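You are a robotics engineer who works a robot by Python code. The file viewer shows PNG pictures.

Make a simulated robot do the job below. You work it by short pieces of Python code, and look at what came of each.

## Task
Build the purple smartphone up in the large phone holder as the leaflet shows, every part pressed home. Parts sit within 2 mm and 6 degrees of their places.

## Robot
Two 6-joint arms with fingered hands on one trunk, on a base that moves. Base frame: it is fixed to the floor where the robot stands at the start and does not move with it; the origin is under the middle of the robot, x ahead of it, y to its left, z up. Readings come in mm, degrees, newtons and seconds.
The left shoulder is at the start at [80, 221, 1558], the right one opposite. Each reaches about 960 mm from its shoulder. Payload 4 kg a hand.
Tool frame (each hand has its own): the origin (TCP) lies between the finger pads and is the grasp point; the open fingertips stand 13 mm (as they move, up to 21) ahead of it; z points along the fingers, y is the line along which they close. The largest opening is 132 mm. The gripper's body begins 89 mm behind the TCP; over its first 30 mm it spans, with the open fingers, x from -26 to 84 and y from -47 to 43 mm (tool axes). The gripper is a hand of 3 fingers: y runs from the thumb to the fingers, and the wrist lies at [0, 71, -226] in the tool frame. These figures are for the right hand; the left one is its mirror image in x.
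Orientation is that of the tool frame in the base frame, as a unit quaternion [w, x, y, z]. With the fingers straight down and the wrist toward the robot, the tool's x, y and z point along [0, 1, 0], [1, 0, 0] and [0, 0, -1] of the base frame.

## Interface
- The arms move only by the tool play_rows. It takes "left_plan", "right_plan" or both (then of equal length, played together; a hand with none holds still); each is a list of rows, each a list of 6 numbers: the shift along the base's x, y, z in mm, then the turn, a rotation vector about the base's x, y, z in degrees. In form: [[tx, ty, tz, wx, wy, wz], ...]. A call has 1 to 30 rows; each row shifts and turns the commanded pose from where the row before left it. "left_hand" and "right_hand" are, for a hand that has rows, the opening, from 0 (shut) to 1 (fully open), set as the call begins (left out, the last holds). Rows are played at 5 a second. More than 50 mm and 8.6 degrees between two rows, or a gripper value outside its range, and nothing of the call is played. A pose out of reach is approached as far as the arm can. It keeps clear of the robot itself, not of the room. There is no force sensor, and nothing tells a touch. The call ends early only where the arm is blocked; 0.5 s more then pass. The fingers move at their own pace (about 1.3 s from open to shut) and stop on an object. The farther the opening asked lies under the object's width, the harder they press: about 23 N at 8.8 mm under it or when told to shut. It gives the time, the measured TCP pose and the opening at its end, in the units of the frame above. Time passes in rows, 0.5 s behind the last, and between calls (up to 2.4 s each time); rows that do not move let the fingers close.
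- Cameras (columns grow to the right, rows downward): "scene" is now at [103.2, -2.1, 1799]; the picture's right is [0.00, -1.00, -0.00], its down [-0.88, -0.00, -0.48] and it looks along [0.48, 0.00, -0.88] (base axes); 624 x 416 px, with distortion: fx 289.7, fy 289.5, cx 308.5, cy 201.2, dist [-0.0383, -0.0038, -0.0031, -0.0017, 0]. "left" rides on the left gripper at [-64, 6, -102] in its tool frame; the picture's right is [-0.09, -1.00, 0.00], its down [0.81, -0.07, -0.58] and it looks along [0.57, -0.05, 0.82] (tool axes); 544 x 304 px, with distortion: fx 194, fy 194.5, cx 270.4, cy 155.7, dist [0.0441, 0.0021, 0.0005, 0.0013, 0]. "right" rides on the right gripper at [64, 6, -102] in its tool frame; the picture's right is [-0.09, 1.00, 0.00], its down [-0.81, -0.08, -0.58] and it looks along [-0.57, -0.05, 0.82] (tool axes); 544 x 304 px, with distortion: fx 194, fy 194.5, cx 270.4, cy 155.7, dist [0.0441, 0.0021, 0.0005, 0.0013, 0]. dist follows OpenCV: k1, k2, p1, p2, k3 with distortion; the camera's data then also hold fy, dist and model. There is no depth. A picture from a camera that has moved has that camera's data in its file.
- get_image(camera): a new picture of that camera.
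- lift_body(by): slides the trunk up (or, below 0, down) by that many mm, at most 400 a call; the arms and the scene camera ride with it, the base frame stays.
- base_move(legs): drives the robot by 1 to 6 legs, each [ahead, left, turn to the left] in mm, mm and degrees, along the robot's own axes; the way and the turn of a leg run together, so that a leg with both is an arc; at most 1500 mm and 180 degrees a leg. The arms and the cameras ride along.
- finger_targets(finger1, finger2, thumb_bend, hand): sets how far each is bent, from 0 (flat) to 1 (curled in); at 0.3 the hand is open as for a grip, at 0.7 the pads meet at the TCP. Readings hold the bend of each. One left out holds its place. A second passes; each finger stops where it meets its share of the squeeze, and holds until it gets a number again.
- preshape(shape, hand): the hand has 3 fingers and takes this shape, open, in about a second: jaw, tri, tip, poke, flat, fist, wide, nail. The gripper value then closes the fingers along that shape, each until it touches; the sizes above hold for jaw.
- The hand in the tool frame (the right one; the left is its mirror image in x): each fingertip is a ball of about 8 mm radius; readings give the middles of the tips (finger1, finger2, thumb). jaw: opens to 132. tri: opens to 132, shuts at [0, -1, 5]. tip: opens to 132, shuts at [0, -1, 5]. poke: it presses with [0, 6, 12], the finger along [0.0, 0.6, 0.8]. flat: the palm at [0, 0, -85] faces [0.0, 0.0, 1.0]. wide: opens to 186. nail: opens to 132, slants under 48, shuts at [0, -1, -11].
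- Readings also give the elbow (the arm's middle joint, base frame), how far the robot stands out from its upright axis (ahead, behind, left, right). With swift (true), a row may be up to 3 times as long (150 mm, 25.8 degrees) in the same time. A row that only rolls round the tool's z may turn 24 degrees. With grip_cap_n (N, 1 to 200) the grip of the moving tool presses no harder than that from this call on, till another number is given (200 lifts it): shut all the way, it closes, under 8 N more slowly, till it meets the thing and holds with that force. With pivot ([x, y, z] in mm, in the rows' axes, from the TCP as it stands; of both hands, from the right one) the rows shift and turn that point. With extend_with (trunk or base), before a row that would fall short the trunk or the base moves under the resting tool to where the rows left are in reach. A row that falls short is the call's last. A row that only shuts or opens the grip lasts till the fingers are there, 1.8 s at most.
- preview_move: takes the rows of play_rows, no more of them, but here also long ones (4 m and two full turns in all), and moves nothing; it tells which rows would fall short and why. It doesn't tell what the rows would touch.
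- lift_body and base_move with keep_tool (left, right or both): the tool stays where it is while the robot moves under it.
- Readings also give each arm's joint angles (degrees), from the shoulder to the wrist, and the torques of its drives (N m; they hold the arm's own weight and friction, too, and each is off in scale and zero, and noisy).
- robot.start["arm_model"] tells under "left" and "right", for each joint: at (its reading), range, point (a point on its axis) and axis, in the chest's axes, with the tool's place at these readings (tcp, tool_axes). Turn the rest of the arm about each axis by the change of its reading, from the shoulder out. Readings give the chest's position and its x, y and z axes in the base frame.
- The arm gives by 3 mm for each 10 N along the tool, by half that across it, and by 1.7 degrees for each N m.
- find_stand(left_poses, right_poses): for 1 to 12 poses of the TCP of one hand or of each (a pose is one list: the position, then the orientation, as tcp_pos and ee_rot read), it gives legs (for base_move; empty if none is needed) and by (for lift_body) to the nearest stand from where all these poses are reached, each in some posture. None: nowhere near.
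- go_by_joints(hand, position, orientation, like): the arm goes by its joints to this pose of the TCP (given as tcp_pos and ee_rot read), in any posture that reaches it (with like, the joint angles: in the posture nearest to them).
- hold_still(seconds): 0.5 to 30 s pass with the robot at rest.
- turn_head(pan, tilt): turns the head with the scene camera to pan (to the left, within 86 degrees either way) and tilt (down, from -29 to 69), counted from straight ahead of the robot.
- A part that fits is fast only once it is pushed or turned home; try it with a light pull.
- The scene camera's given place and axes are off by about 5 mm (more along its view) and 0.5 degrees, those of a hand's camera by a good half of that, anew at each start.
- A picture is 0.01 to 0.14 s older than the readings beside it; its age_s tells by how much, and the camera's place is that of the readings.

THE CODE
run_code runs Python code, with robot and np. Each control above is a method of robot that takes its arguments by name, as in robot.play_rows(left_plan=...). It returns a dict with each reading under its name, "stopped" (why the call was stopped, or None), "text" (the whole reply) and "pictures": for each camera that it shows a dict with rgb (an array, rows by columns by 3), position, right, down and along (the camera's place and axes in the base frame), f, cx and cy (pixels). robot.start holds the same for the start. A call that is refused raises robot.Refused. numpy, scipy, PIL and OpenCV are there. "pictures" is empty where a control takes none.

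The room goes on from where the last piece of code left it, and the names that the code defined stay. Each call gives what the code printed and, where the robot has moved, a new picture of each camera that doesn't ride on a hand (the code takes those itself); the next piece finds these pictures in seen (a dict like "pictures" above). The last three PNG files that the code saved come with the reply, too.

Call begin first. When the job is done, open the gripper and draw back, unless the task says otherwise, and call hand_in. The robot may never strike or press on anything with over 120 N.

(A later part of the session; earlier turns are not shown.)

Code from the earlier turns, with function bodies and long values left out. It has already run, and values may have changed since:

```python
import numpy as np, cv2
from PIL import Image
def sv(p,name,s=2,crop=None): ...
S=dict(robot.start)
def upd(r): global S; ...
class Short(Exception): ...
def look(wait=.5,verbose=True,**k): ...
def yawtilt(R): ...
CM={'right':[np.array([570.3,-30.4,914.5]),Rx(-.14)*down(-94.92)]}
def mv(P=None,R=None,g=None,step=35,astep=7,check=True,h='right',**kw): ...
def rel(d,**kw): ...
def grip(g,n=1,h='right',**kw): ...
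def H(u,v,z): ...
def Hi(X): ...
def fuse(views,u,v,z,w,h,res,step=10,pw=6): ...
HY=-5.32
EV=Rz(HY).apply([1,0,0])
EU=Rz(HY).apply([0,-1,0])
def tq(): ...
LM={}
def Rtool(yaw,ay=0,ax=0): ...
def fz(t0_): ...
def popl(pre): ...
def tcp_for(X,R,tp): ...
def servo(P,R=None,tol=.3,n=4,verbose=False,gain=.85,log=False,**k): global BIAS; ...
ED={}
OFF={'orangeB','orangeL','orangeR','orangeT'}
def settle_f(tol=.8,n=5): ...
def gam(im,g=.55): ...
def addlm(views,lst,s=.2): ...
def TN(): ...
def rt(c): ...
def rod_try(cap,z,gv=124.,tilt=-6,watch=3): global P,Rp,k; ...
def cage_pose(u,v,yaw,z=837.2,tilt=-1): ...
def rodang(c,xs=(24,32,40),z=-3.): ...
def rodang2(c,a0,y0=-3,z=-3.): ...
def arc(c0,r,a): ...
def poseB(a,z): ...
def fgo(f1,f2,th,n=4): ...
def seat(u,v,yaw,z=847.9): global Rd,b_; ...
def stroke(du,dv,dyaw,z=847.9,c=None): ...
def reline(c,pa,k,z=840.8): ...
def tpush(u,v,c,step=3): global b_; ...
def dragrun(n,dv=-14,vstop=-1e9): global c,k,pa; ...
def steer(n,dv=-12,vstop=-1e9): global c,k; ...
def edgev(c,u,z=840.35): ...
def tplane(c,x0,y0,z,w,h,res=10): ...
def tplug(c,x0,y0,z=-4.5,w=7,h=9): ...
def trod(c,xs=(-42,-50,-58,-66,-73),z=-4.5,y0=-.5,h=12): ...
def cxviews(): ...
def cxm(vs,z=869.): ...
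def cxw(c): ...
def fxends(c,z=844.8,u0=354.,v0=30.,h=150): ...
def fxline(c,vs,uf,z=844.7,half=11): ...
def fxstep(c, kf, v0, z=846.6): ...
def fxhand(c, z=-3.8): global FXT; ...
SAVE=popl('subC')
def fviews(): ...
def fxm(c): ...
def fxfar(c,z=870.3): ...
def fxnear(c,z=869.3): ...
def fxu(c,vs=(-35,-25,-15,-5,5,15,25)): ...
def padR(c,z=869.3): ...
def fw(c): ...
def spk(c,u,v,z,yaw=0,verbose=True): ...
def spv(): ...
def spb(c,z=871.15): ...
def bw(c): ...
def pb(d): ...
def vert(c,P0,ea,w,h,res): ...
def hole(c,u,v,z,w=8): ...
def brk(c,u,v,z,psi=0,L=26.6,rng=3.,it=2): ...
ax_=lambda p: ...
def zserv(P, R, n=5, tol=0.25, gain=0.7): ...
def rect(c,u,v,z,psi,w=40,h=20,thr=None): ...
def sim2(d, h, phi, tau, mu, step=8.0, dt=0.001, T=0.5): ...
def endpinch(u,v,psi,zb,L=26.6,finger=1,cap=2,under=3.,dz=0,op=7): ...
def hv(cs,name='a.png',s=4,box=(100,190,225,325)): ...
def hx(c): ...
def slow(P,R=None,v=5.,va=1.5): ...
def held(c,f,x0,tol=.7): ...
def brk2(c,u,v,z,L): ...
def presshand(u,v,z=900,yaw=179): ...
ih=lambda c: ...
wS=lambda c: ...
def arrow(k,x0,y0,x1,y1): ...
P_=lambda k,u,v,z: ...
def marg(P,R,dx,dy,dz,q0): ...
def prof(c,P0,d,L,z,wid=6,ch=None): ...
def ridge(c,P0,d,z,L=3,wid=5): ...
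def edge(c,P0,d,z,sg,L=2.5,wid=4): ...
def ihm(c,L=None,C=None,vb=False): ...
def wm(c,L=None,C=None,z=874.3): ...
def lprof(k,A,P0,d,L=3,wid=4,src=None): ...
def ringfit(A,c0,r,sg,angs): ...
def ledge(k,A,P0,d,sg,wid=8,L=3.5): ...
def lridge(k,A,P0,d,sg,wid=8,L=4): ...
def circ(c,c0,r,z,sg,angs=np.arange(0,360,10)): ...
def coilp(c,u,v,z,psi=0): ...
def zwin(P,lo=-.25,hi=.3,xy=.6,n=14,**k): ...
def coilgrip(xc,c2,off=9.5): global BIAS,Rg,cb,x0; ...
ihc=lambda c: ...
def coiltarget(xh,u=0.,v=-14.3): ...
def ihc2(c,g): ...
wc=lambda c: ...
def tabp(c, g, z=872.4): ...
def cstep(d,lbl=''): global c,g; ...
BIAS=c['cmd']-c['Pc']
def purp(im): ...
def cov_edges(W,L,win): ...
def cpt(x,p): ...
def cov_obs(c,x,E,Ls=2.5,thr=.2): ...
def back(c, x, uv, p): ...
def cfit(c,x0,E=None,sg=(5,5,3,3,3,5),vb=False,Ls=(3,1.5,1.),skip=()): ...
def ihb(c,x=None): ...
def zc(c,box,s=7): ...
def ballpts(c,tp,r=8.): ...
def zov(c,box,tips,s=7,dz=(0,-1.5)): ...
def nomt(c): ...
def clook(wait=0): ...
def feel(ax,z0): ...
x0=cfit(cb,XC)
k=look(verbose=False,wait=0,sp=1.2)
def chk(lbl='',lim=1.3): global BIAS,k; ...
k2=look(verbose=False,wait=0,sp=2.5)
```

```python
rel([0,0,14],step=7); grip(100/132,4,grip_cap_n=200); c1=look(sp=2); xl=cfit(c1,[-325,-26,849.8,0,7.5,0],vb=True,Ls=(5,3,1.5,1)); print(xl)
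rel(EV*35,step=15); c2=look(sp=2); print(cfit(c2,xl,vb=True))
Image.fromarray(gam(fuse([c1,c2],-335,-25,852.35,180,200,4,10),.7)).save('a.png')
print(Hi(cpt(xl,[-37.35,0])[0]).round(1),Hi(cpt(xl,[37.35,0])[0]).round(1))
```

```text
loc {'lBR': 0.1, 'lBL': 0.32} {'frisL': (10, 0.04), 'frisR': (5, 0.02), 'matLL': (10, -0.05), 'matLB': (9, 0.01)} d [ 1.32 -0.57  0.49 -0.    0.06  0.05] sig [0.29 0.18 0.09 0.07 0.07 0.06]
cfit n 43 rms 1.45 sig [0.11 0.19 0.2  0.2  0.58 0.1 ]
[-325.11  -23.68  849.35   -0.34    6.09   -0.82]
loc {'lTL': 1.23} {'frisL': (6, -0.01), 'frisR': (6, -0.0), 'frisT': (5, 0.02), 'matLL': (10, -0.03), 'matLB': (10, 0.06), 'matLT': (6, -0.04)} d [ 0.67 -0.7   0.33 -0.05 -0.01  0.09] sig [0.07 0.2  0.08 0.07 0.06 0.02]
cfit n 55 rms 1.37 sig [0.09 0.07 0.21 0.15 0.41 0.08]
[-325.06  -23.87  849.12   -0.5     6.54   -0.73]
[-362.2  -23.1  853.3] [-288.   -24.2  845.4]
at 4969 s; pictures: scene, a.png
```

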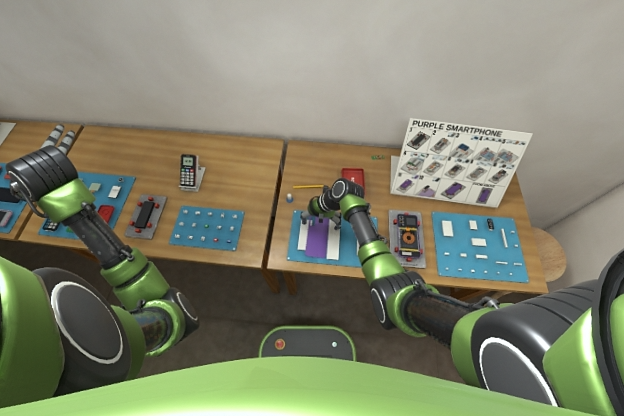

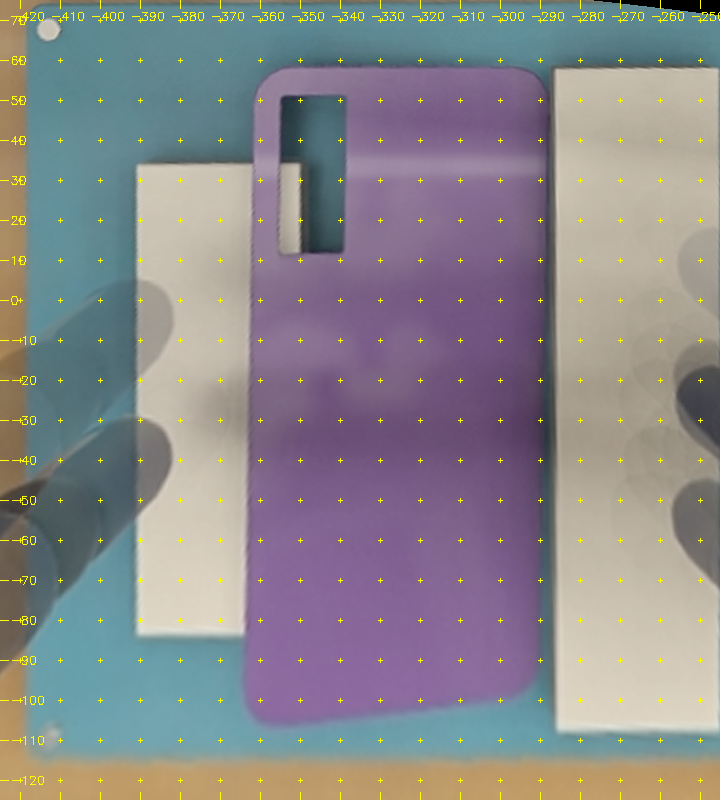

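```python
print(ED['frisL'],ED['frisB'])
addlm([c1,c2],[('r2a',-285.8,-107.3,852.35,10,10),('r2b',-245,-107.3,852.35,10,10),('r1a',-391,34,852.35,12,12),('r1b',-391,-83.5,852.35,12,12)],s=.3); addlm([c2],[('r2d',-245,57.5,852.35,10,10)],s=.3); addlm([c1],[('r2a',-285.8,-107.3,852.35,10,10),('r2b',-245,-107.3,852.35,10,10)],s=.3)
print({k_:round(float(np.std(L['t'])),3) for k_,L in LM.items() if k_[:2] in('r1','r2')})
grip(0,8,grip_cap_n=200); Rd=Rtool(HY-90,0,5); Pd=tcp_for(H(-355.5,-25,853.15),Rd,[0,7.5,12.3]); print(Hi(Pd).round(2),S['right_fingertips'])
mv(Pd+BIAS+[0,0,12],Rd,step=12); c=servo(Pd+[0,0,12],Rd,n=2,verbose=True); mv(Pd+BIAS+[0,0,3.5],Rd,step=3,check=False); c=servo(Pd+[0,0,3.5],Rd,n=1); t0_=tq(); xl=cfit(c,xl); print(xl)
for i in range(10):
    rel([0,0,-.7],step=1,check=False); c=look(verbose=False,wait=0,sp=1.5); F=fz(t0_); xl=cfit(c,xl,Ls=(5,3,1.5,1)); print(Hi(c['Pc']).round(2),c['nfid'],round(F,1),xl)
    if F>3: break
sv(c,'a.png',2)
```

```text
{'A': array([554.66409865, 151.22512231, 851.82730385]), 'B': array([668.58052082, 140.71709535, 851.82730385]), 'n': array([0.09271816, 0.99569239, 0.        ]), 'w': array([0.33333333, 0.33333333, 0.33333333]), 's': -1, 'thr': 15, 'hide': False} {'A': array([552.83353066, 149.82575818, 852.37572983]), 'B': array([549.39473324, 112.38330982, 852.37572983]), 'n': array([-0.99569239,  0.09271816,  0.        ]), 'w': array([0.33333333, 0.33333333, 0.33333333]), 's': -1, 'thr': 15, 'hide': False}
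{'r2a': 24.709, 'r2b': 23.316, 'r1a': 21.072, 'r1b': 23.963, 'r2d': 20.846}
[-361.9   -25.    866.06] [[11.9, 3.1, 4.1], [-11.8, 2.2, 3.5], [-0.3, -0.3, 1.3]]
loc {'lBL': 0.09, 'r1a': 0.11} {'frisL': (1, 0.02), 'matLL': (9, -0.03), 'matLB': (7, 0.02)} d [ 0.96 -0.12  0.06  0.07  0.06 -0.04] sig [0.16 0.2  0.22 0.07 0.13 0.08]
loc {'r1a': 0.13} {'frisL': (1, 0.02), 'matLL': (8, -0.02), 'matLB': (7, 0.05)} d [ 0.39 -0.22  0.5   0.05  0.09 -0.1 ] sig [0.18 0.23 0.25 0.09 0.16 0.09]
loc {'lBL': 0.15, 'r1a': 0.06} {'matLL': (8, -0.0), 'matLB': (8, -0.06)} d [ 0.83  0.13  0.87 -0.05 -0.   -0.07] sig [0.16 0.21 0.28 0.09 0.13 0.08]
servo [-362.37, -24.41, 878.73] [-90.02, 4.87, -0.72] err [-0.63 -0.41 -0.67] n 3 bias [-0.8  0.5 -0.3]
servo [-362.02, -25.55, 869.58] [-90.12, 4.89, -0.26] err [ 0.53 -0.17 -0.03] n 5 bias [-0.9  0.4  0.3]
[-324.69  -24.15  848.9    -0.7     6.11   -0.77]
[-362.12  -25.78  868.74] 4 -1.0 [-324.92  -24.31  848.6    -0.63    6.19   -0.89]
[-362.    -25.58  868.58] 5 0.3 [-324.91  -24.22  848.73   -0.65    6.26   -0.86]
[-361.83  -25.7   868.17] 5 -0.4 [-324.84  -24.18  848.89   -0.58    6.37   -0.82]
[-362.19  -25.69  867.45] 5 -0.2 [-324.82  -24.12  848.88   -0.61    6.42   -0.86]
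[-362.56  -25.79  867.17] 5 -0.4 [-324.78  -24.13  849.06   -0.51    6.46   -0.8 ]
[-362.3   -25.81  866.47] 5 1.0 [-324.61  -24.    850.01   -0.49    4.51   -0.72]
[-362.17  -25.9   865.6 ] 5 0.0 [-324.47  -23.81  851.88   -0.41    0.54   -0.53]
[-362.09  -25.84  865.17] 5 1.4 [-324.39  -23.79  852.45   -0.35   -1.01   -0.5 ]
[-362.06  -25.76  864.85] 5 1.8 [-324.47  -23.78  852.4    -0.41   -1.31   -0.48]
[-362.    -25.7   864.77] 5 3.1 [-324.46  -23.61  852.42   -0.48   -1.12   -0.44]
at 4985 s; pictures: scene, a.png
```

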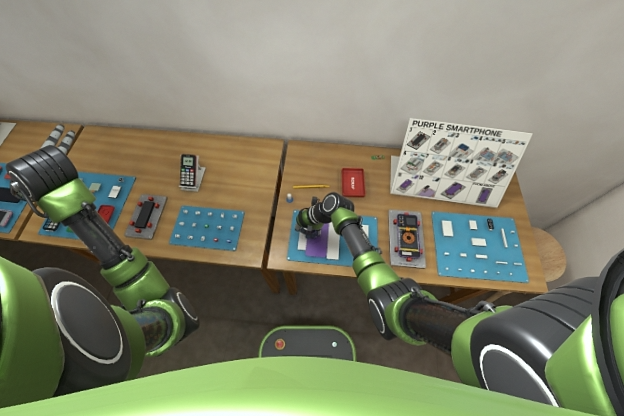

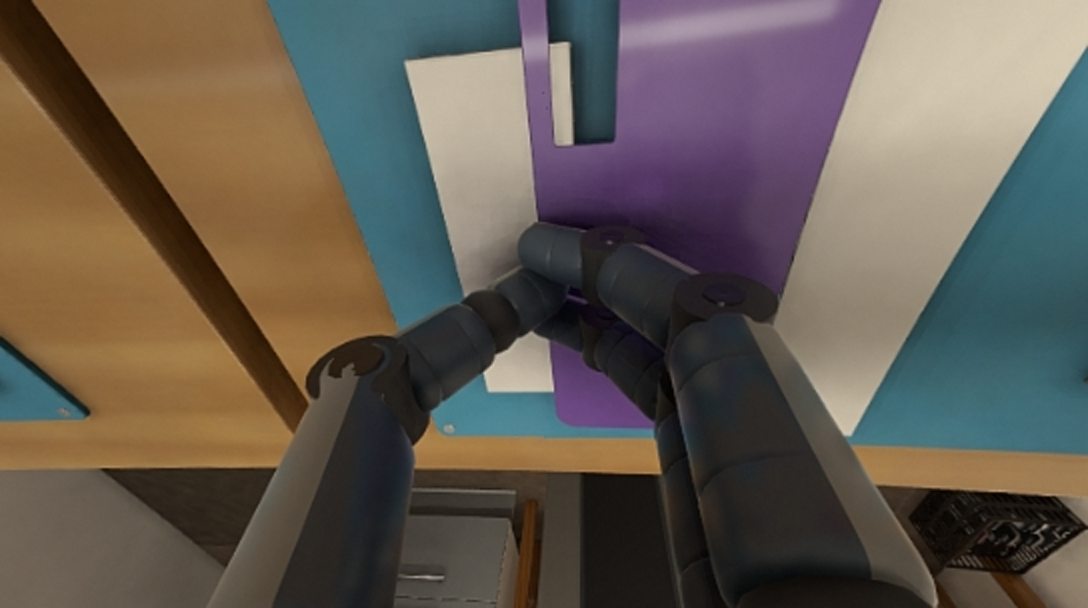

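```python
def drag(du,dv=0,n=None,Fd=(2.,4.5),st_=3.):
    global c,xl
    n=n or int(np.ceil(np.hypot(du,dv)/st_)); d=(EU*du+EV*dv)/n; dz=0
    for i in range(n):
        rel(d+[0,0,dz],step=1.5,check=False); c=look(verbose=False,wait=0,sp=1.5); F=fz(t0_); x=cfit(c,xl+np.r_[du/n,dv/n,0,0,0,0],Ls=(4,2,1.),sg=(5,5,1,.5,.5,5)); xl=x
        dz=-.3 if F<Fd[0] else (.3 if F>Fd[1] else 0); print(Hi(c['Pc']).round(1),c['nfid'],round(F,1),xl,(xl[:2]-Hi(c['Pc'])[:2]).round(1))
SAVE.update(popl('r1'))
drag(-15); sv(c,'a.png',2)
```

```text
[-364.2  -25.3  864.3] 2 2.2 [-324.55  -23.62  852.42   -0.44   -1.28   -0.42] [39.7  1.7]
[-366.7  -25.5  864.2] 2 3.0 [-324.99  -23.66  852.05   -0.44   -0.73   -0.19] [41.8  1.9]
[-369.6  -25.7  864.3] 3 1.8 [-324.98  -23.68  849.36   -0.33    6.67   -0.18] [44.6  2.1]
[-372.2  -25.7  864.3] 3 2.8 [-324.99  -23.75  849.28   -0.36    6.67   -0.22] [47.2  2. ]
[-375.4  -25.5  864.3] 3 3.0 [-324.98  -23.54  849.21   -0.47    6.61   -0.32] [50.4  2. ]
at 4989 s; pictures: scene, a.png
```

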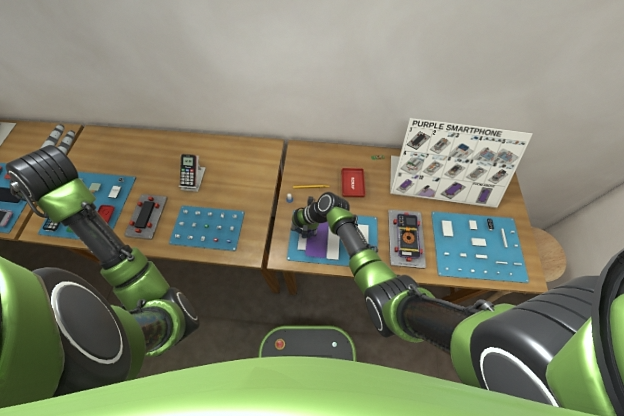

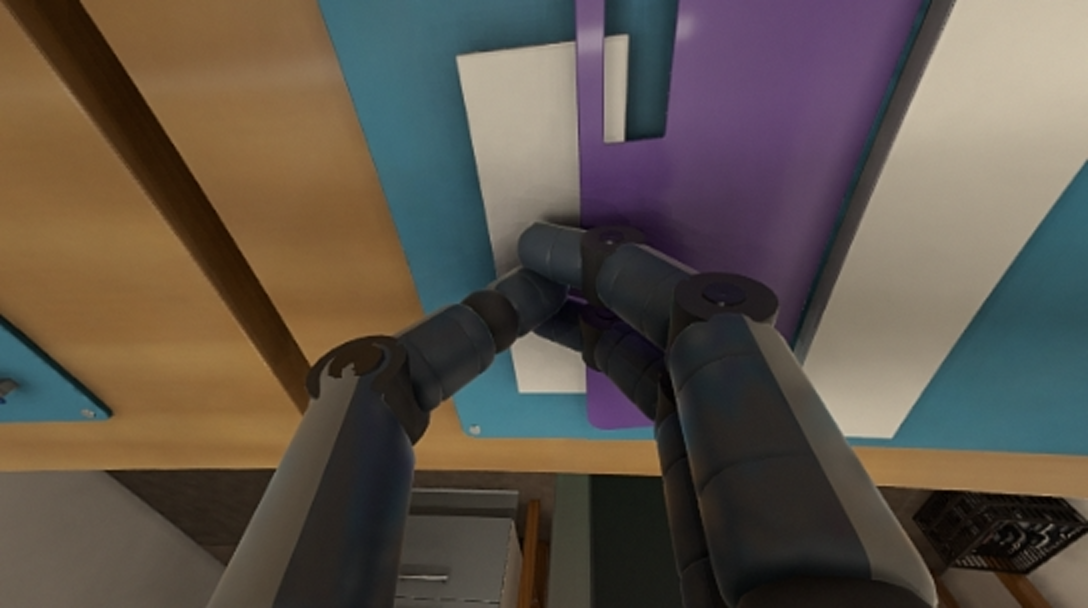

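```python
rel([0,0,7],step=3,check=False); Pd=tcp_for(H(-353.,-25,853.15),Rd,[0,2.6,12.0]); mv(Pd+BIAS+[0,0,4.5],Rd,step=5,check=False); c=servo(Pd+[0,0,4.5],Rd,n=2); mv(Pd+BIAS+[0,0,1.5],Rd,step=1.5,check=False); t0_=tq()
for i in range(10):
    rel([0,0,-.7],step=1,check=False); c=look(verbose=False,wait=0,sp=1.5); F=fz(t0_); xl=cfit(c,xl,Ls=(5,3,1.5,1)); print(Hi(c['Pc']).round(2),c['nfid'],round(F,1),xl)
    if F>3.5: break
o0=xl[0]-Hi(c['Pc'])[0]
for i in range(6):
    drag(-1.5,st_=1.5,Fd=(2.5,5))
    if xl[0]-Hi(c['Pc'])[0]-o0>4.5: print('not following'); break
sv(c,'a.png',2); print(S['right_fingertips'])
```

```text
servo [-354.16, -25.69, 870.33] [-90.12, 4.87, -0.39] err [ 0.73  0.32 -0.5 ] n 1 bias [-0.9  0.4  0.3]
[-354.05  -25.5   866.86] 1 -0.8 [-324.96  -23.63  849.44   -0.25    6.84   -0.13]
[-353.76  -25.72  866.33] 1 -0.1 [-324.85  -23.92  849.49   -0.26    6.83   -0.12]
[-353.86  -25.55  865.44] 1 2.4 [-324.84  -23.74  851.93   -0.14    0.75   -0.15]
[-353.76  -25.77  865.16] 1 2.9 [-324.73  -23.84  852.7    -0.1    -0.64   -0.08]
[-354.01  -25.77  865.03] 1 2.7 [-324.91  -23.86  852.64   -0.15   -0.8    -0.08]
[-354.1   -25.77  865.04] 1 2.5 [-324.98  -23.8   852.77   -0.09   -0.66   -0.06]
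[-355.1   -25.02  863.47] 0 3.4 [-326.02  -23.11  851.19   -0.08   -0.59   -0.04]
[-355.45  -24.95  863.02] 0 4.8 [-326.59  -23.17  850.82   -0.07   -0.78   -0.1 ]
[-356.   -25.2  864.2] 1 5.0 [-327.05  -23.43  852.04   -0.12   -0.89   -0.08] [28.9  1.8]
[-356.9  -25.6  863.8] 1 3.5 [-327.98  -23.9   851.66   -0.05   -0.83   -0.18] [29.   1.7]
[-358.9  -25.5  863.7] 2 4.8 [-329.96  -24.19  851.6     0.07   -1.     -0.21] [28.9  1.3]
[-359.4  -25.7  863.5] 1 4.4 [-330.45  -24.36  851.36    0.08   -1.07   -0.24] [29.   1.3]
[-361.6  -25.4  863.6] 1 5.7 [-332.67  -24.15  851.41    0.08   -1.41   -0.28] [28.9  1.2]
[-362.7  -24.9  864.5] 3 4.4 [-333.84  -23.69  852.13   -0.03   -1.52   -0.22] [28.8  1.2]
[[11.6, 2.0, 3.8], [-12.5, 1.8, 2.4], [-0.3, -0.3, 1.3]]
at 4999 s; pictures: scene, a.png
```

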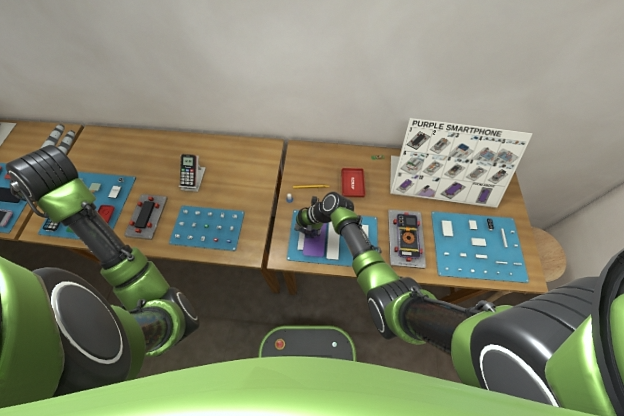

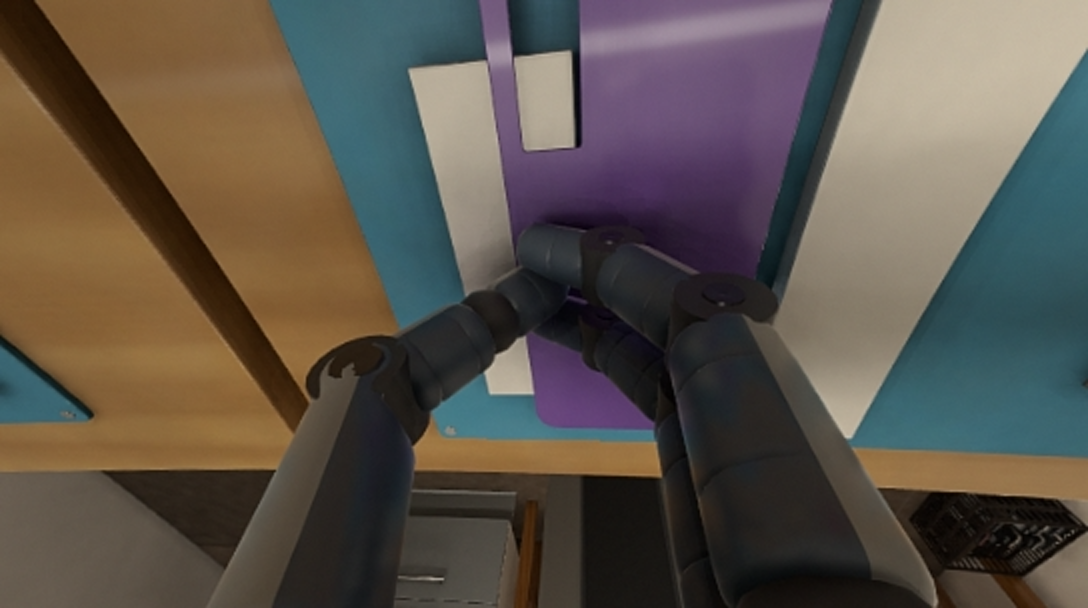

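```python
LM['r1a']=SAVE['r1a']; LM['r1b']=SAVE['r1b']
drag(-24,st_=3,Fd=(2.5,5)); rel([0,0,3],step=1,check=False); rel([0,0,8],step=4,check=False); c=look(sp=2); xl=cfit(c,xl,Ls=(4,2,1)); print(xl,Hi(c['Pc']).round(1)); sv(c,'a.png',2)
```

```text
[-365.5  -24.4  865. ] 5 5.2 [-336.49  -23.16  852.76    0.05   -0.89   -0.35] [29.   1.2]
[-368.6  -24.7  865. ] 5 3.4 [-339.48  -23.39  852.83    0.14   -0.32   -0.32] [29.1  1.3]
[-371.4  -25.1  865. ] 5 4.5 [-342.21  -23.75  852.81    0.11   -0.18   -0.33] [29.2  1.4]
[-374.2  -24.4  865. ] 5 4.3 [-345.05  -23.18  852.85    0.05   -0.23   -0.39] [29.1  1.2]
[-377.1  -24.3  865.1] 5 3.6 [-347.91  -23.02  852.87    0.11   -0.23   -0.39] [29.1  1.3]
[-380.1  -24.3  865. ] 3 4.3 [-350.94  -22.92  852.85    0.13   -0.19   -0.36] [29.2  1.4]
[-383.3  -24.6  865. ] 3 3.7 [-354.33  -23.2   853.1     0.23   -0.07   -0.43] [29.   1.4]
[-386.4  -24.8  864.9] 3 4.0 [-357.3   -23.38  853.13    0.29    0.05   -0.44] [29.1  1.4]
loc {'lBL': 0.02, 'r2b': 0.03} {'matLL': (9, -0.0), 'matLB': (6, 0.01)} d [-0.89 -0.23  0.22 -0.03  0.   -0.02] sig [0.27 0.2  0.32 0.09 0.14 0.08]
[-358.05  -24.23  853.47    0.4     0.78   -0.35] [-386.8  -26.3  872.6]
at 5008 s; pictures: scene, a.png
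```

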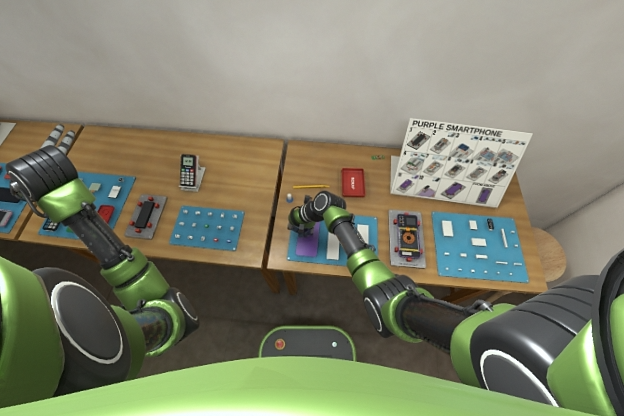

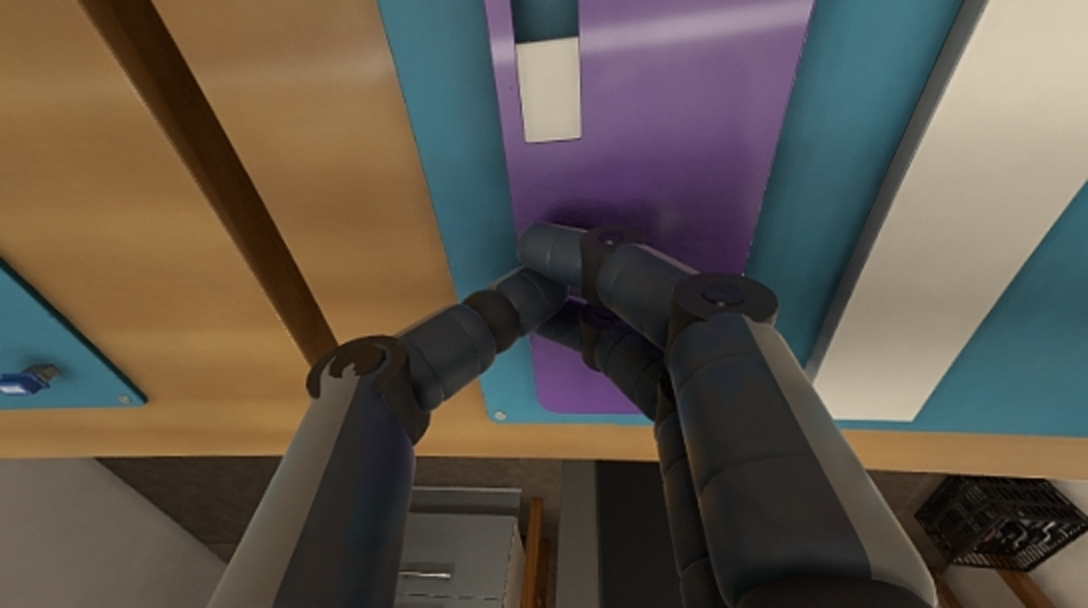

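```python
SAVE.update(popl('r1'))
print({k_:(Hi(ED[k_]['A']).round(1),Hi(ED[k_]['B']).round(1)) for k_ in ('matLL','matLR','matLB','frisL','frisR')})
def presson(u,v,F0=3.3,ztop=853.15):
    global c,t0_,xl
    Pd=tcp_for(H(u,v,ztop),Rd,[0,2.6,12.0]); mv(Pd+BIAS+[0,0,6],Rd,step=8); c=servo(Pd+[0,0,6],Rd,n=1); mv(Pd+BIAS+[0,0,1.5],Rd,step=2,check=False); t0_=tq()
    for i in range(10):
        rel([0,0,-.7],step=1,check=False); c=look(verbose=False,wait=0,sp=1.5); F=fz(t0_)
        if F>F0: break
    xl=cfit(c,xl,Ls=(4,2,1)); print('pressed',Hi(c['Pc']).round(2),c['nfid'],round(F,1),xl)
presson(-355,-24.5)
drag(-27,st_=3,Fd=(2.5,5)); rel([0,0,3],step=1,check=False); rel([0,0,14],step=5,check=False); grip(84/132,8,grip_cap_n=200); c=look(sp=2); xl=cfit(c,xl,Ls=(4,2,1)); print(xl,Hi(c['Pc']).round(1)); sv(c,'a.png',2)
```

```text
{'matLL': (array([-425.2, -116.9,  843.7]), array([-425.2,   66.9,  843.7])), 'matLR': (array([-104.9, -116.9,  843.5]), array([-105. ,   66.9,  843.5])), 'matLB': (array([-417.2, -124.6,  844. ]), array([-113.2, -124.7,  844. ])), 'frisL': (array([-180.4,  -82.2,  851.8]), array([-180.5,   32.2,  851.8])), 'frisR': (array([-139.5,  -82.2,  852. ]), array([-139.7,   32.2,  852. ]))}
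servo [-356.26, -24.3, 871.58] [-90.03, 4.9, -0.62] err [-0.18  0.3  -0.25] n 2 bias [-0.9  0.4  0.3]
pressed [-356.82  -24.97  865.34] 1 3.8 [-358.27  -23.07  853.21    0.25   -0.16   -0.53]
[-359.   -25.8  864.9] 2 2.4 [-360.43  -24.01  852.87    0.26   -0.19   -0.39] [-1.5  1.8]
[-362.   -25.9  864.8] 3 3.2 [-363.39  -24.07  852.73    0.22   -0.13   -0.43] [-1.4  1.9]
[-365.3  -25.5  865.1] 3 4.3 [-366.68  -23.62  852.97    0.26   -0.05   -0.36] [-1.4  1.9]
[-368.8  -25.2  865.2] 3 3.3 [-370.14  -22.83  853.15    0.03   -0.16   -0.27] [-1.4  2.4]
[-371.2  -25.1  865.1] 3 3.1 [-372.52  -22.69  853.15   -0.03   -0.18   -0.24] [-1.3  2.4]
[-373.7  -25.2  865.1] 3 3.6 [-375.04  -22.69  853.21   -0.02   -0.43   -0.2 ] [-1.3  2.5]
[-376.8  -25.2  865.1] 3 4.2 [-378.11  -22.76  853.29    0.05   -0.64   -0.22] [-1.3  2.5]
[-379.9  -25.6  865. ] 3 2.6 [-381.26  -23.16  853.18    0.07   -0.86   -0.17] [-1.4  2.5]
[-382.4  -27.   864.3] 3 2.5 [-383.87  -24.57  852.56    0.13   -0.95   -0.2 ] [-1.4  2.4]
loc {'lBL': 1.64} {'matLL': (12, -0.05), 'matLB': (6, 0.03)} d [-0.73 -0.8   0.34  0.   -0.02  0.29] sig [1.54 0.75 1.38 0.12 0.15 0.14]
[-383.5   -22.85  854.19    0.15   -0.56   -0.03] [-382.7  -25.6  881.1]
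at 5026 s; pictures: scene, a.png
```

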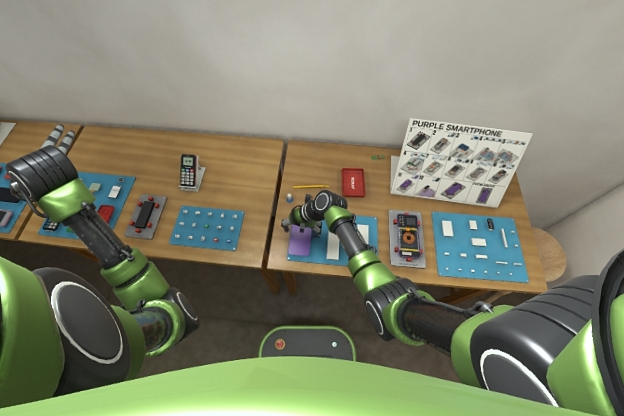

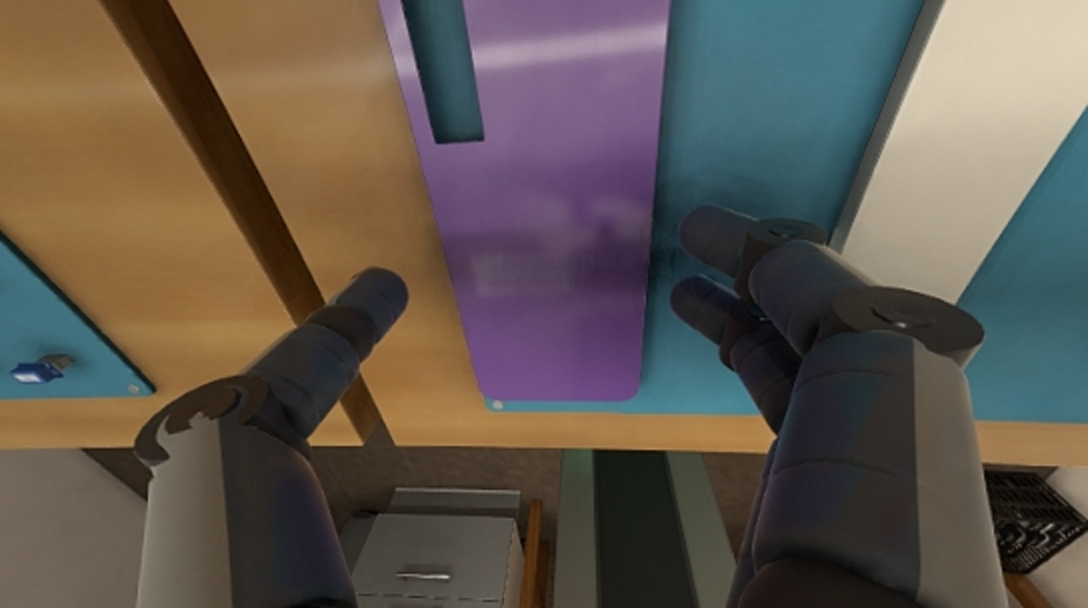

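```python
for nm,src,du in (('r2L','frisL',-105.3),('r2R','frisR',-105.3)):
    E=dict(ED[src]); E['A']=E['A']+EU*du-EV*20; E['B']=E['B']+EU*du+EV*20; ED[nm]=E
print(type(OFF),OFF)
VV=[]
for u,v,z in ((-345,10,890),(-345,-30,890),(-384,-24,880)):
    mv(H(u,v,z)+BIAS,Rtool(HY-90),step=12); c=look(sp=2,skip=('lBL',)); VV.append(c); print(cfit(c,[-384,-23.5,853.15,0,0,0],vb=True),Hi(c['Pc']).round(1),(c['cmd']-c['Pc']).round(1))
```

```text
<class 'set'> {'stripLT', 'orangeL', 'stripRT', 'stripRL', 'orangeT', 'stripLL', 'stripLB', 'orangeB', 'stripLR', 'stripRR', 'orangeR', 'stripRB'}
loc {'lBR': 0.04, 'lTL': 1.17, 'r2a': 0.08, 'r2b': 0.15, 'r2d': 0.02} {'frisL': (8, 0.01), 'frisR': (1, 0.05), 'matLL': (1, -0.04), 'matLB': (9, 0.12), 'matLT': (4, -0.02), 'r2L': (9, -0.13), 'r2R': (5, -0.13)} d [-1.5   0.29  0.3   0.05 -0.13  0.06] sig [0.07 0.09 0.1  0.04 0.06 0.03]
cfit n 54 rms 1.36 sig [0.07 0.07 0.23 0.14 0.34 0.08]
[-384.53  -23.53  853.69    0.23    0.08   -0.33] [-344.9    8.1  890.5] [ 1.   0.3 -0.1]
loc {'lBR': 0.31, 'r2a': 0.95} {'frisL': (7, -0.12), 'frisB': (8, -0.11), 'matLL': (8, -0.04), 'matLB': (8, 0.19), 'r2L': (8, 0.42), 'r2R': (5, 0.03)} d [-4.21 -0.35 -2.37 -0.32 -0.07  0.34] sig [0.32 0.1  0.1  0.06 0.1  0.06]
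cfit n 39 rms 1.22 sig [0.07 0.1  0.24 0.16 0.35 0.09]
[-383.38  -26.25  851.16    0.27   -0.48    0.06] [-343.8  -34.9  887.7] [4.2 1.2 2.6]
loc {} {'matLL': (10, -0.01), 'matLB': (6, -0.01), 'r2L': (5, -0.03), 'r2R': (7, -0.02)} d [-2.88  0.14 -0.18 -0.01 -0.21  0.1 ] sig [0.62 0.17 0.18 0.1  0.17 0.12]
cfit n 42 rms 0.74 sig [0.09 0.1  0.13 0.11 0.48 0.06]
[-384.84  -24.54  852.97    0.38   -1.06   -0.27] [-383.6  -27.8  880.1] [3.  0.4 0.3]
at 5032 s; pictures: scene
```

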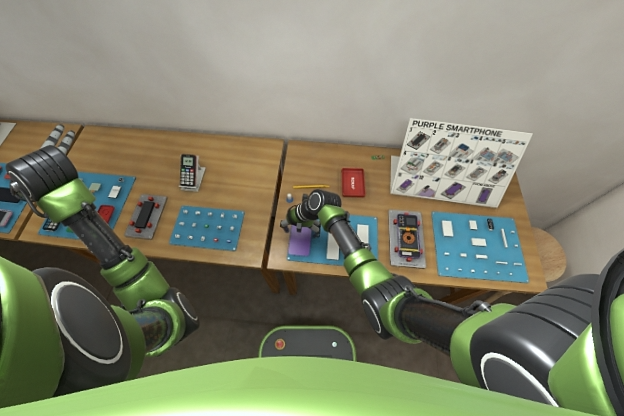

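```python
XC=np.array([-384.5,-23.6,853.15,0,0,-.3]); BIAS=np.array([1.5,.4,.1]); grip(81/132,5,grip_cap_n=200); settle_f()
def clook(wait=0):
    c=look(verbose=False,wait=wait,sp=2,skip=('lBL',)); x=cfit(c,XC,sg=(5,5,3,.2,.2,5),Ls=(4,2,1)); c['rel']=Hi(c['Pc'])-x[:3]+XC[:3]; c['x']=x; return c
def godown(Pq,Rq,tolz=.2):
    global c,t0_,BIAS
    for dz,stp in ((12,5),(5,3),(1.8,2)):
        mv(H(*Pq)+BIAS+[0,0,dz],Rq,step=stp,check=False); c=clook(.5); BIAS=.3*BIAS+.7*(c['cmd']-H(*c['rel'])); print(dz,(c['rel']-Pq).round(2),(yawtilt(c['Rcor'])-[HY,0,0]).round(2),BIAS.round(1))
    t0_=tq()
    for i in range(9):
        e=H(*Pq)-H(*c['rel']); F=fz(t0_); print('  ',(c['rel']-Pq).round(2),(yawtilt(c['Rcor'])-[HY,0,0]).round(2),round(F,1))
        if -e[2]<tolz or F>2.5: break
        rel([*np.clip(e[:2]*.4,-.3,.3),-.45],step=1,check=False); c=clook()
    return c
Rg=Rtool(HY-90+XC[5],0,-2.45); ca=godown(np.array([-386.1,XC[1]-1.3,856.35]),Rg)
grip(72.5/132,5,grip_cap_n=2); cb=look(verbose=False,wait=1,sp=2,skip=('lBL',)); x0=cfit(cb,XC); print('closed',x0,S['right_fingertips'],S['right_finger_gap'],Hi(cb['Pc']).round(2),round(fz(t0_),1))
for i in range(4):
    rel([0,0,.8],step=1,check=False); k=look(verbose=False,wait=0,sp=2,skip=('lBL',)); a=ihb(k); print(Hi(k['Pc']).round(2),(a-x0).round(2),S['right_fingertips'],round(fz(t0_),1))
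    if abs(a[2]-x0[2])>1.5: break
Image.fromarray(np.vstack([np.hstack([zc(c,(115,180,170,235)) for c in (ca,cb,k)]),np.hstack([zc(c,(95,165,315,380)) for c in (ca,cb,k)])])).save('a.png')
```

```text
12 [ 0.49  0.58 11.96] [-89.89  -2.43  -0.2 ] [1.1 0.8 0.1]
5 [-0.04  0.46  4.85] [-89.89  -2.43  -0.19] [0.8 0.8 0.2]
1.8 [0.26 0.18 2.26] [-89.88  -2.44  -0.17] [ 0.7  1.  -0.1]
   [0.26 0.18 2.26] [-89.88  -2.44  -0.17] 0.0
   [0.25 0.14 2.24] [-89.86  -2.45  -0.18] 0.7
   [-0.23  0.02  1.75] [-89.93  -2.52  -0.18] -0.7
   [-0.6  -0.02  0.96] [-89.89  -2.5   -0.18] -0.2
   [-0.39  0.01  0.21] [-89.89  -2.53  -0.2 ] -0.5
   [-0.4   0.07 -0.05] [-89.87  -2.46  -0.16] 0.3
closed [-385.79  -27.18  850.43    0.11   -1.75   -0.04] [[11.6, 43.8, 4.8], [-12.4, 44.3, 6.0], [0.4, -44.9, 4.7]] 73.8 [-385.19  -28.21  853.4 ] -0.0
[-386.58  -24.7   856.12] [-0.17 -0.04  0.23  0.03  0.65  0.03] [[12.1, 43.9, 5.8], [-12.4, 44.3, 6.0], [0.0, -47.4, 4.4]] 1.9
[-386.46  -24.84  856.65] [0.   0.   0.62 0.52 1.46 0.03] [[12.6, 44.2, 5.0], [-12.4, 44.3, 6.0], [0.3, -46.4, 3.9]] -0.3
[-386.52  -24.98  857.49] [-0.02  0.05  0.68  0.5   1.22  0.02] [[12.6, 44.2, 5.0], [-12.4, 44.3, 6.0], [0.3, -46.4, 3.9]] 0.8
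[-386.2   -25.07  858.59] [-0.06  0.12  0.69  0.52  1.17  0.03] [[12.6, 44.2, 5.0], [-12.4, 44.3, 6.0], [0.3, -46.4, 3.9]] 0.4
at 5045 s; pictures: scene, a.png
```

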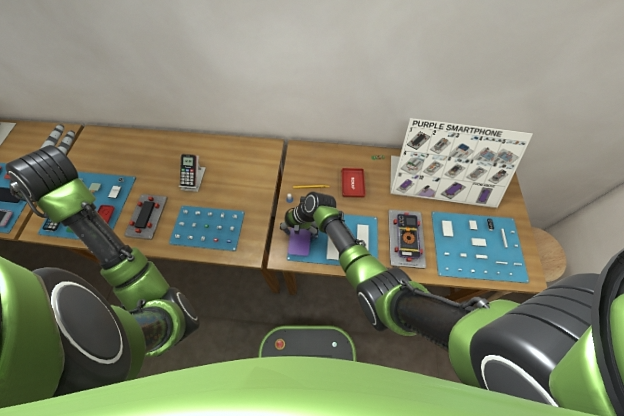

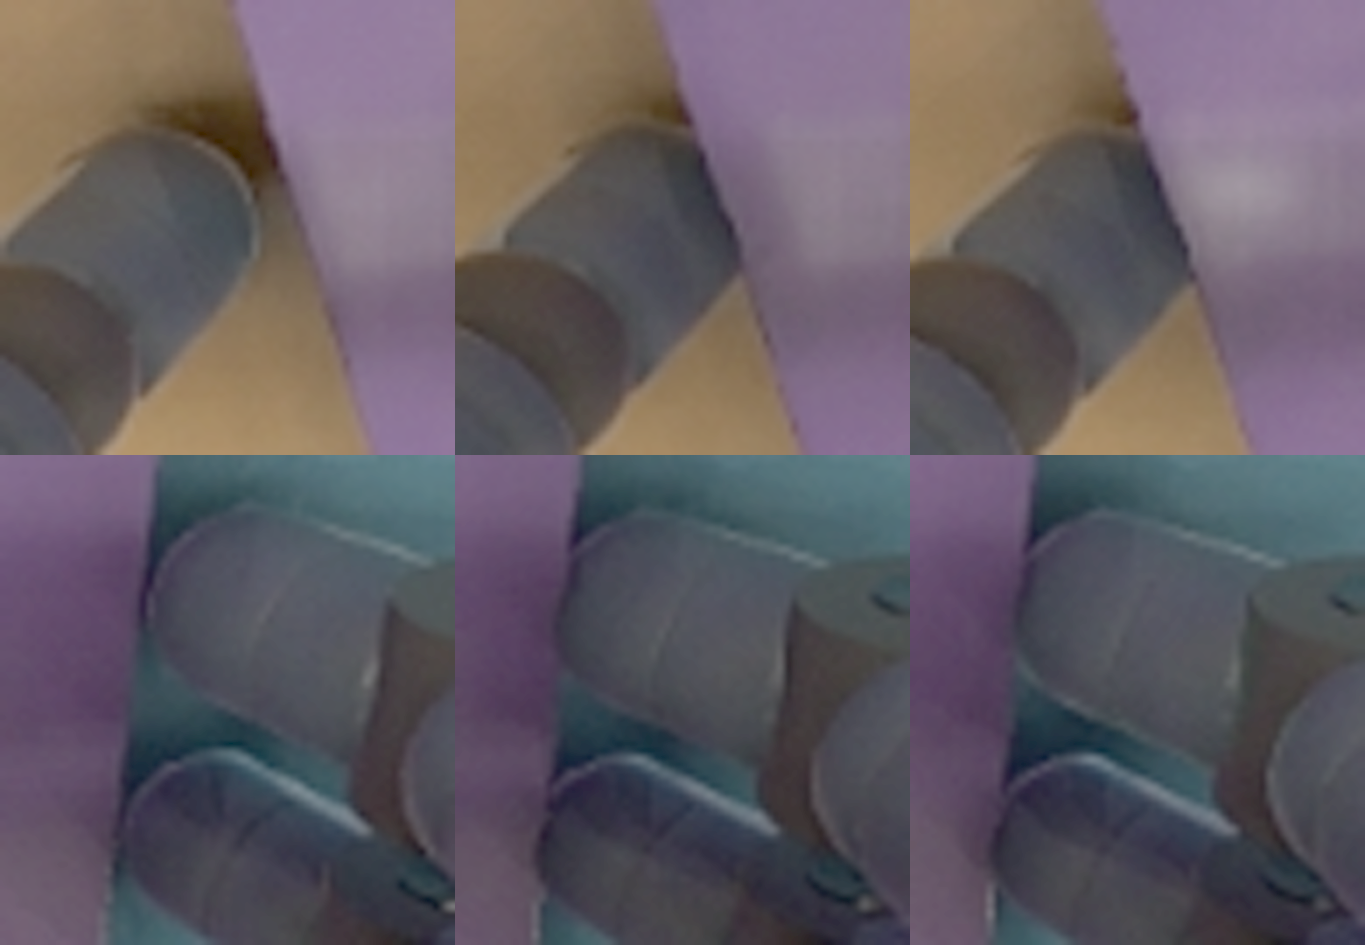

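```python
def inh(c,x=None):
    # heights (tool z) and y of the cover's edges at the thumb and the two fingers, and its pose in cb's frame
    global xi_
    a=ihb(c,xi_ if x is None else x); xi_=a; P=cb['Rcor'].inv().apply(cpt(a,np.array([[-37.35,-1.3],[37.35,10.7],[37.35,-13.3]]))-cb['Pc']); return a,P
def rep(lbl=''):
    global k
    k=look(verbose=False,wait=0,sp=2.5,skip=('lBL',)); a,P=inh(k); print(lbl,S['time'],Hi(k['Pc']).round(1),'z(th,f1,f2)',P[:,2].round(2),'y',P[:,1].round(2),'x',P[0,0].round(2),np.array(S['right_fingertips'])[:,1]); return P
xi_=x0.copy(); a,P=inh(cb); print('at closing',P.round(2).tolist())
P0=rep('start'); slow(CM['right'][0]+[0,0,3.5],v=1); rep('up'); slow(CM['right'][0]+EU*5,v=1.5); rep('right')
for i in range(4):
    slow(CM['right'][0]+EU*(17 if i%2==0 else -17),v=4); P=rep('shake')
    if (P[:,2]-P0[:,2]).max()>1.0: print('slipping'); break
```

```text
at closing [[-0.27, -38.11, 2.13], [11.74, 36.58, 3.7], [-12.26, 36.58, 3.72]]
start 5045.1 [-386.2  -25.1  858.5] z(th,f1,f2) [0.57 3.81 4.04] y [-38.06  36.55  36.57] x -0.26 [ 44.2  44.3 -46.4]
up 5046.7 [-386.   -24.6  861.3] z(th,f1,f2) [0.62 3.82 4.02] y [-38.08  36.54  36.55] x -0.27 [ 44.2  44.3 -46.4]
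right 5048.5 [-381.2  -26.5  861.1] z(th,f1,f2) [0.65 3.72 3.93] y [-38.1   36.52  36.53] x -0.26 [ 44.2  44.3 -46.4]
shake 5050.7 [-364.3  -25.4  862.4] z(th,f1,f2) [0.22 4.31 4.52] y [-37.88  36.69  36.7 ] x -0.47 [ 44.2  44.3 -46.4]
shake 5052.8 [-380.5  -25.1  862.7] z(th,f1,f2) [0.57 3.82 4.03] y [-38.09  36.52  36.54] x -0.26 [ 44.2  44.3 -46.4]
shake 5054.7 [-365.1  -25.4  863.3] z(th,f1,f2) [0.43 4.19 4.41] y [-37.98  36.63  36.62] x -0.5 [ 44.2  44.3 -46.4]
shake 5056.9 [-380.5  -25.3  862.6] z(th,f1,f2) [0.42 3.83 4.08] y [-38.07  36.53  36.56] x -0.32 [ 44.2  44.3 -46.4]
at 5057 s; pictures: scene
```

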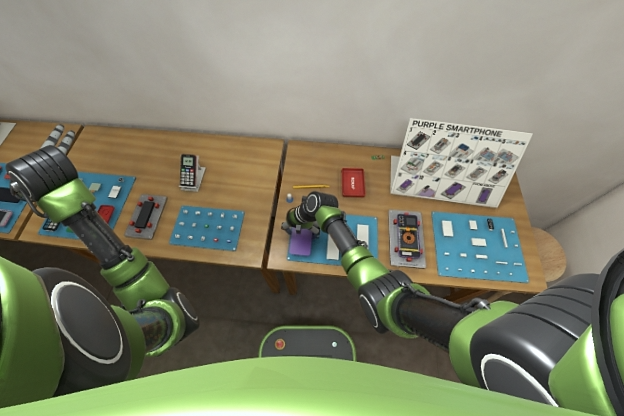

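```python
def stage(d,v,lbl):
    slow(CM['right'][0]+d,v=v); P=rep(lbl)
    if (P[:,2]-P0[:,2]).max()>1.2: raise Short('slipping')
stage(EU*12,3,'a'); stage(np.array([0,0,6.5]),1.5,'up')
stage(EU*50,3,'b'); stage(EU*53,3,'riser 2'); stage(EU*52,3,'c'); stage(EU*53,3,'riser 3'); sv(k,'a.png',2); print(k['nfid'],(k['cmd']-k['Pc']).round(1))
```

```text
a 5059.0 [-369.8  -25.6  862.4] z(th,f1,f2) [0.07 4.34 4.54] y [-37.87  36.69  36.71] x -0.22 [ 44.2  44.3 -46.4]
up 5060.9 [-369.   -25.3  868. ] z(th,f1,f2) [0.36 4.31 4.51] y [-37.95  36.63  36.64] x -0.35 [ 44.2  44.3 -46.4]
b 5065.6 [-319.5  -24.5  868.7] z(th,f1,f2) [1.99 3.5  3.83] y [-38.5   36.19  36.17] x -0.34 [ 44.2  44.3 -46.4]
Traceback (most recent call last):
  File "code551", line 5, in <module>
    stage(EU*50,3,'b'); stage(EU*53,3,'riser 2'); stage(EU*52,3,'c'); stage(EU*53,3,'riser 3'); sv(k,'a.png',2); print(k['nfid'],(k['cmd']-k['Pc']).round(1))
    ~~~~~^^^^^^^^^^^^^
  File "code551", line 3, in stage
    if (P[:,2]-P0[:,2]).max()>1.2: raise Short('slipping')
                                   ^^^^^^^^^^^^^^^^^^^^^^^
Short: slipping
at 5066 s; pictures: scene
```

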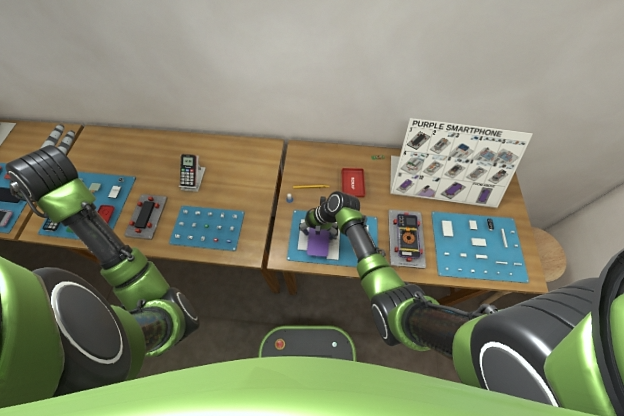

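```python
kA=k
Image.fromarray(np.vstack([np.hstack([zc(c,(115,180,170,235)) for c in (cb,k)]),np.hstack([zc(c,(95,165,315,380)) for c in (cb,k)])])).save('a.png'); sv(k,'b.png',2)
```

```text
at 5066 s; pictures: a.png, b.png
```

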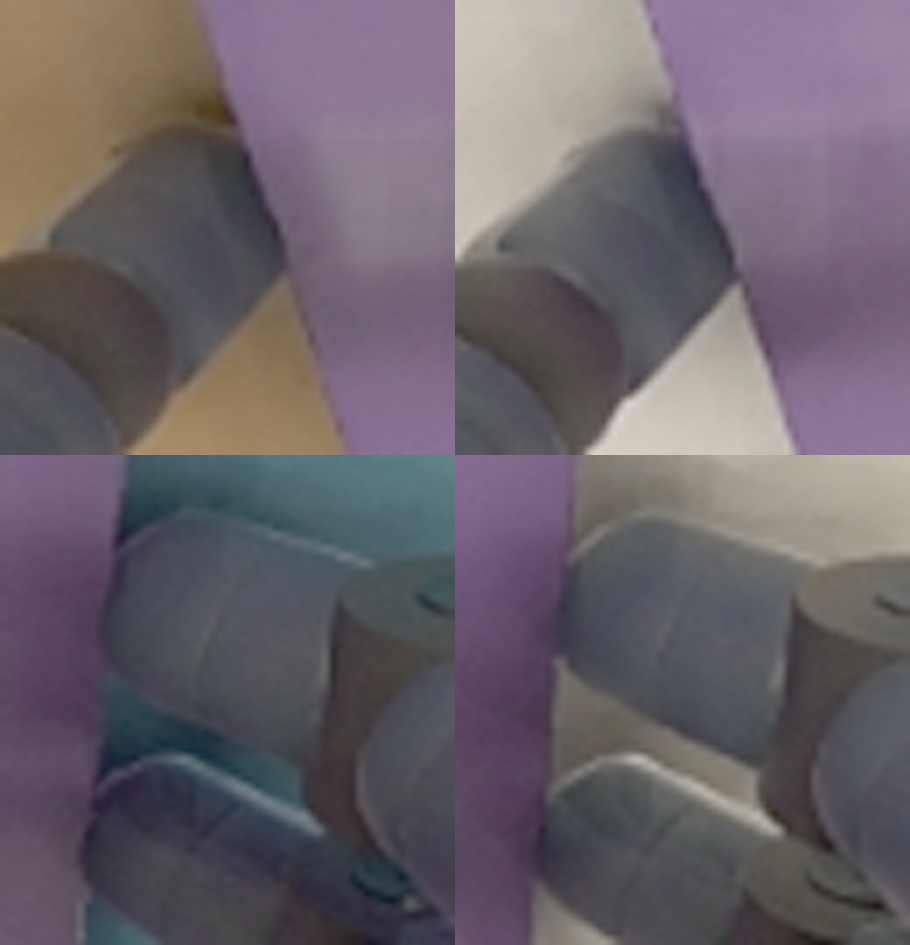

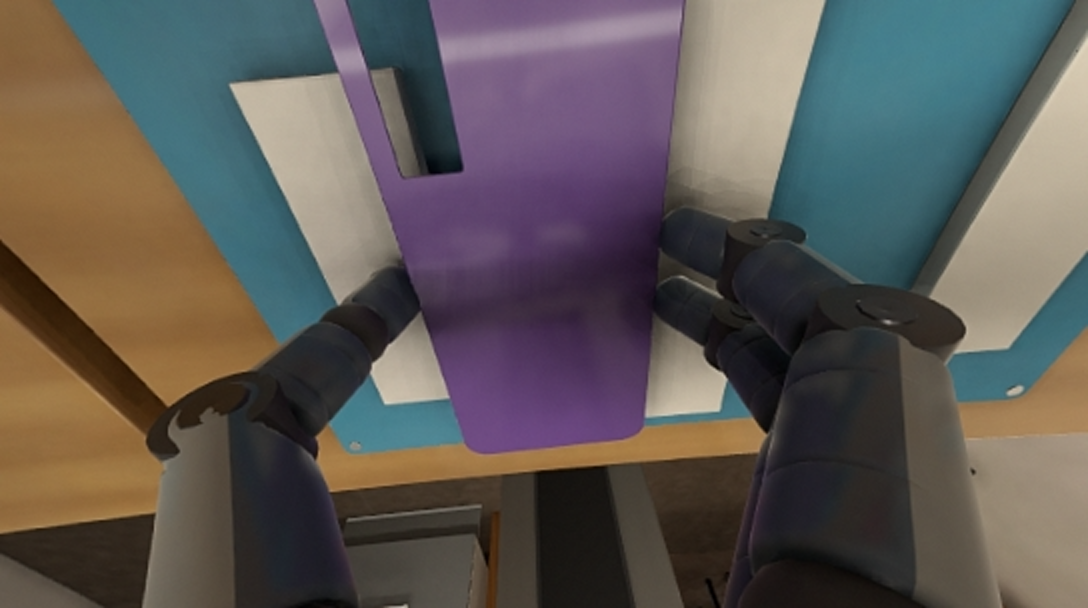

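```python
def stage(d,v,lbl):
    slow(CM['right'][0]+d,v=v); P=rep(lbl)
    if P[0,2]>3.2 or P[1:,2].max()>5.8: raise Short('slipping')
stage(EU*54,3,'riser 2'); stage(EU*52,3,'c'); stage(EU*53,3,'riser 3'); sv(k,'a.png',2); print(k['nfid'],(k['cmd']-k['Pc']).round(1))
```

```text
riser 2 5070.6 [-264.9  -23.1  869. ] z(th,f1,f2) [0.38 4.33 4.62] y [-38.    36.59  36.58] x -0.51 [ 44.2  44.3 -46.4]
c 5075.4 [-213.   -23.2  868.9] z(th,f1,f2) [1.87 3.59 4.  ] y [-38.45  36.23  36.23] x -0.49 [ 44.2  44.3 -46.4]
riser 3 5080.2 [-160.1  -22.4  869.1] z(th,f1,f2) [0.1  4.38 4.76] y [-37.93  36.62  36.64] x -0.53 [ 44.2  44.3 -46.4]
6 [-1.9  0.7  0.2]
at 5080 s; pictures: scene, a.png
```

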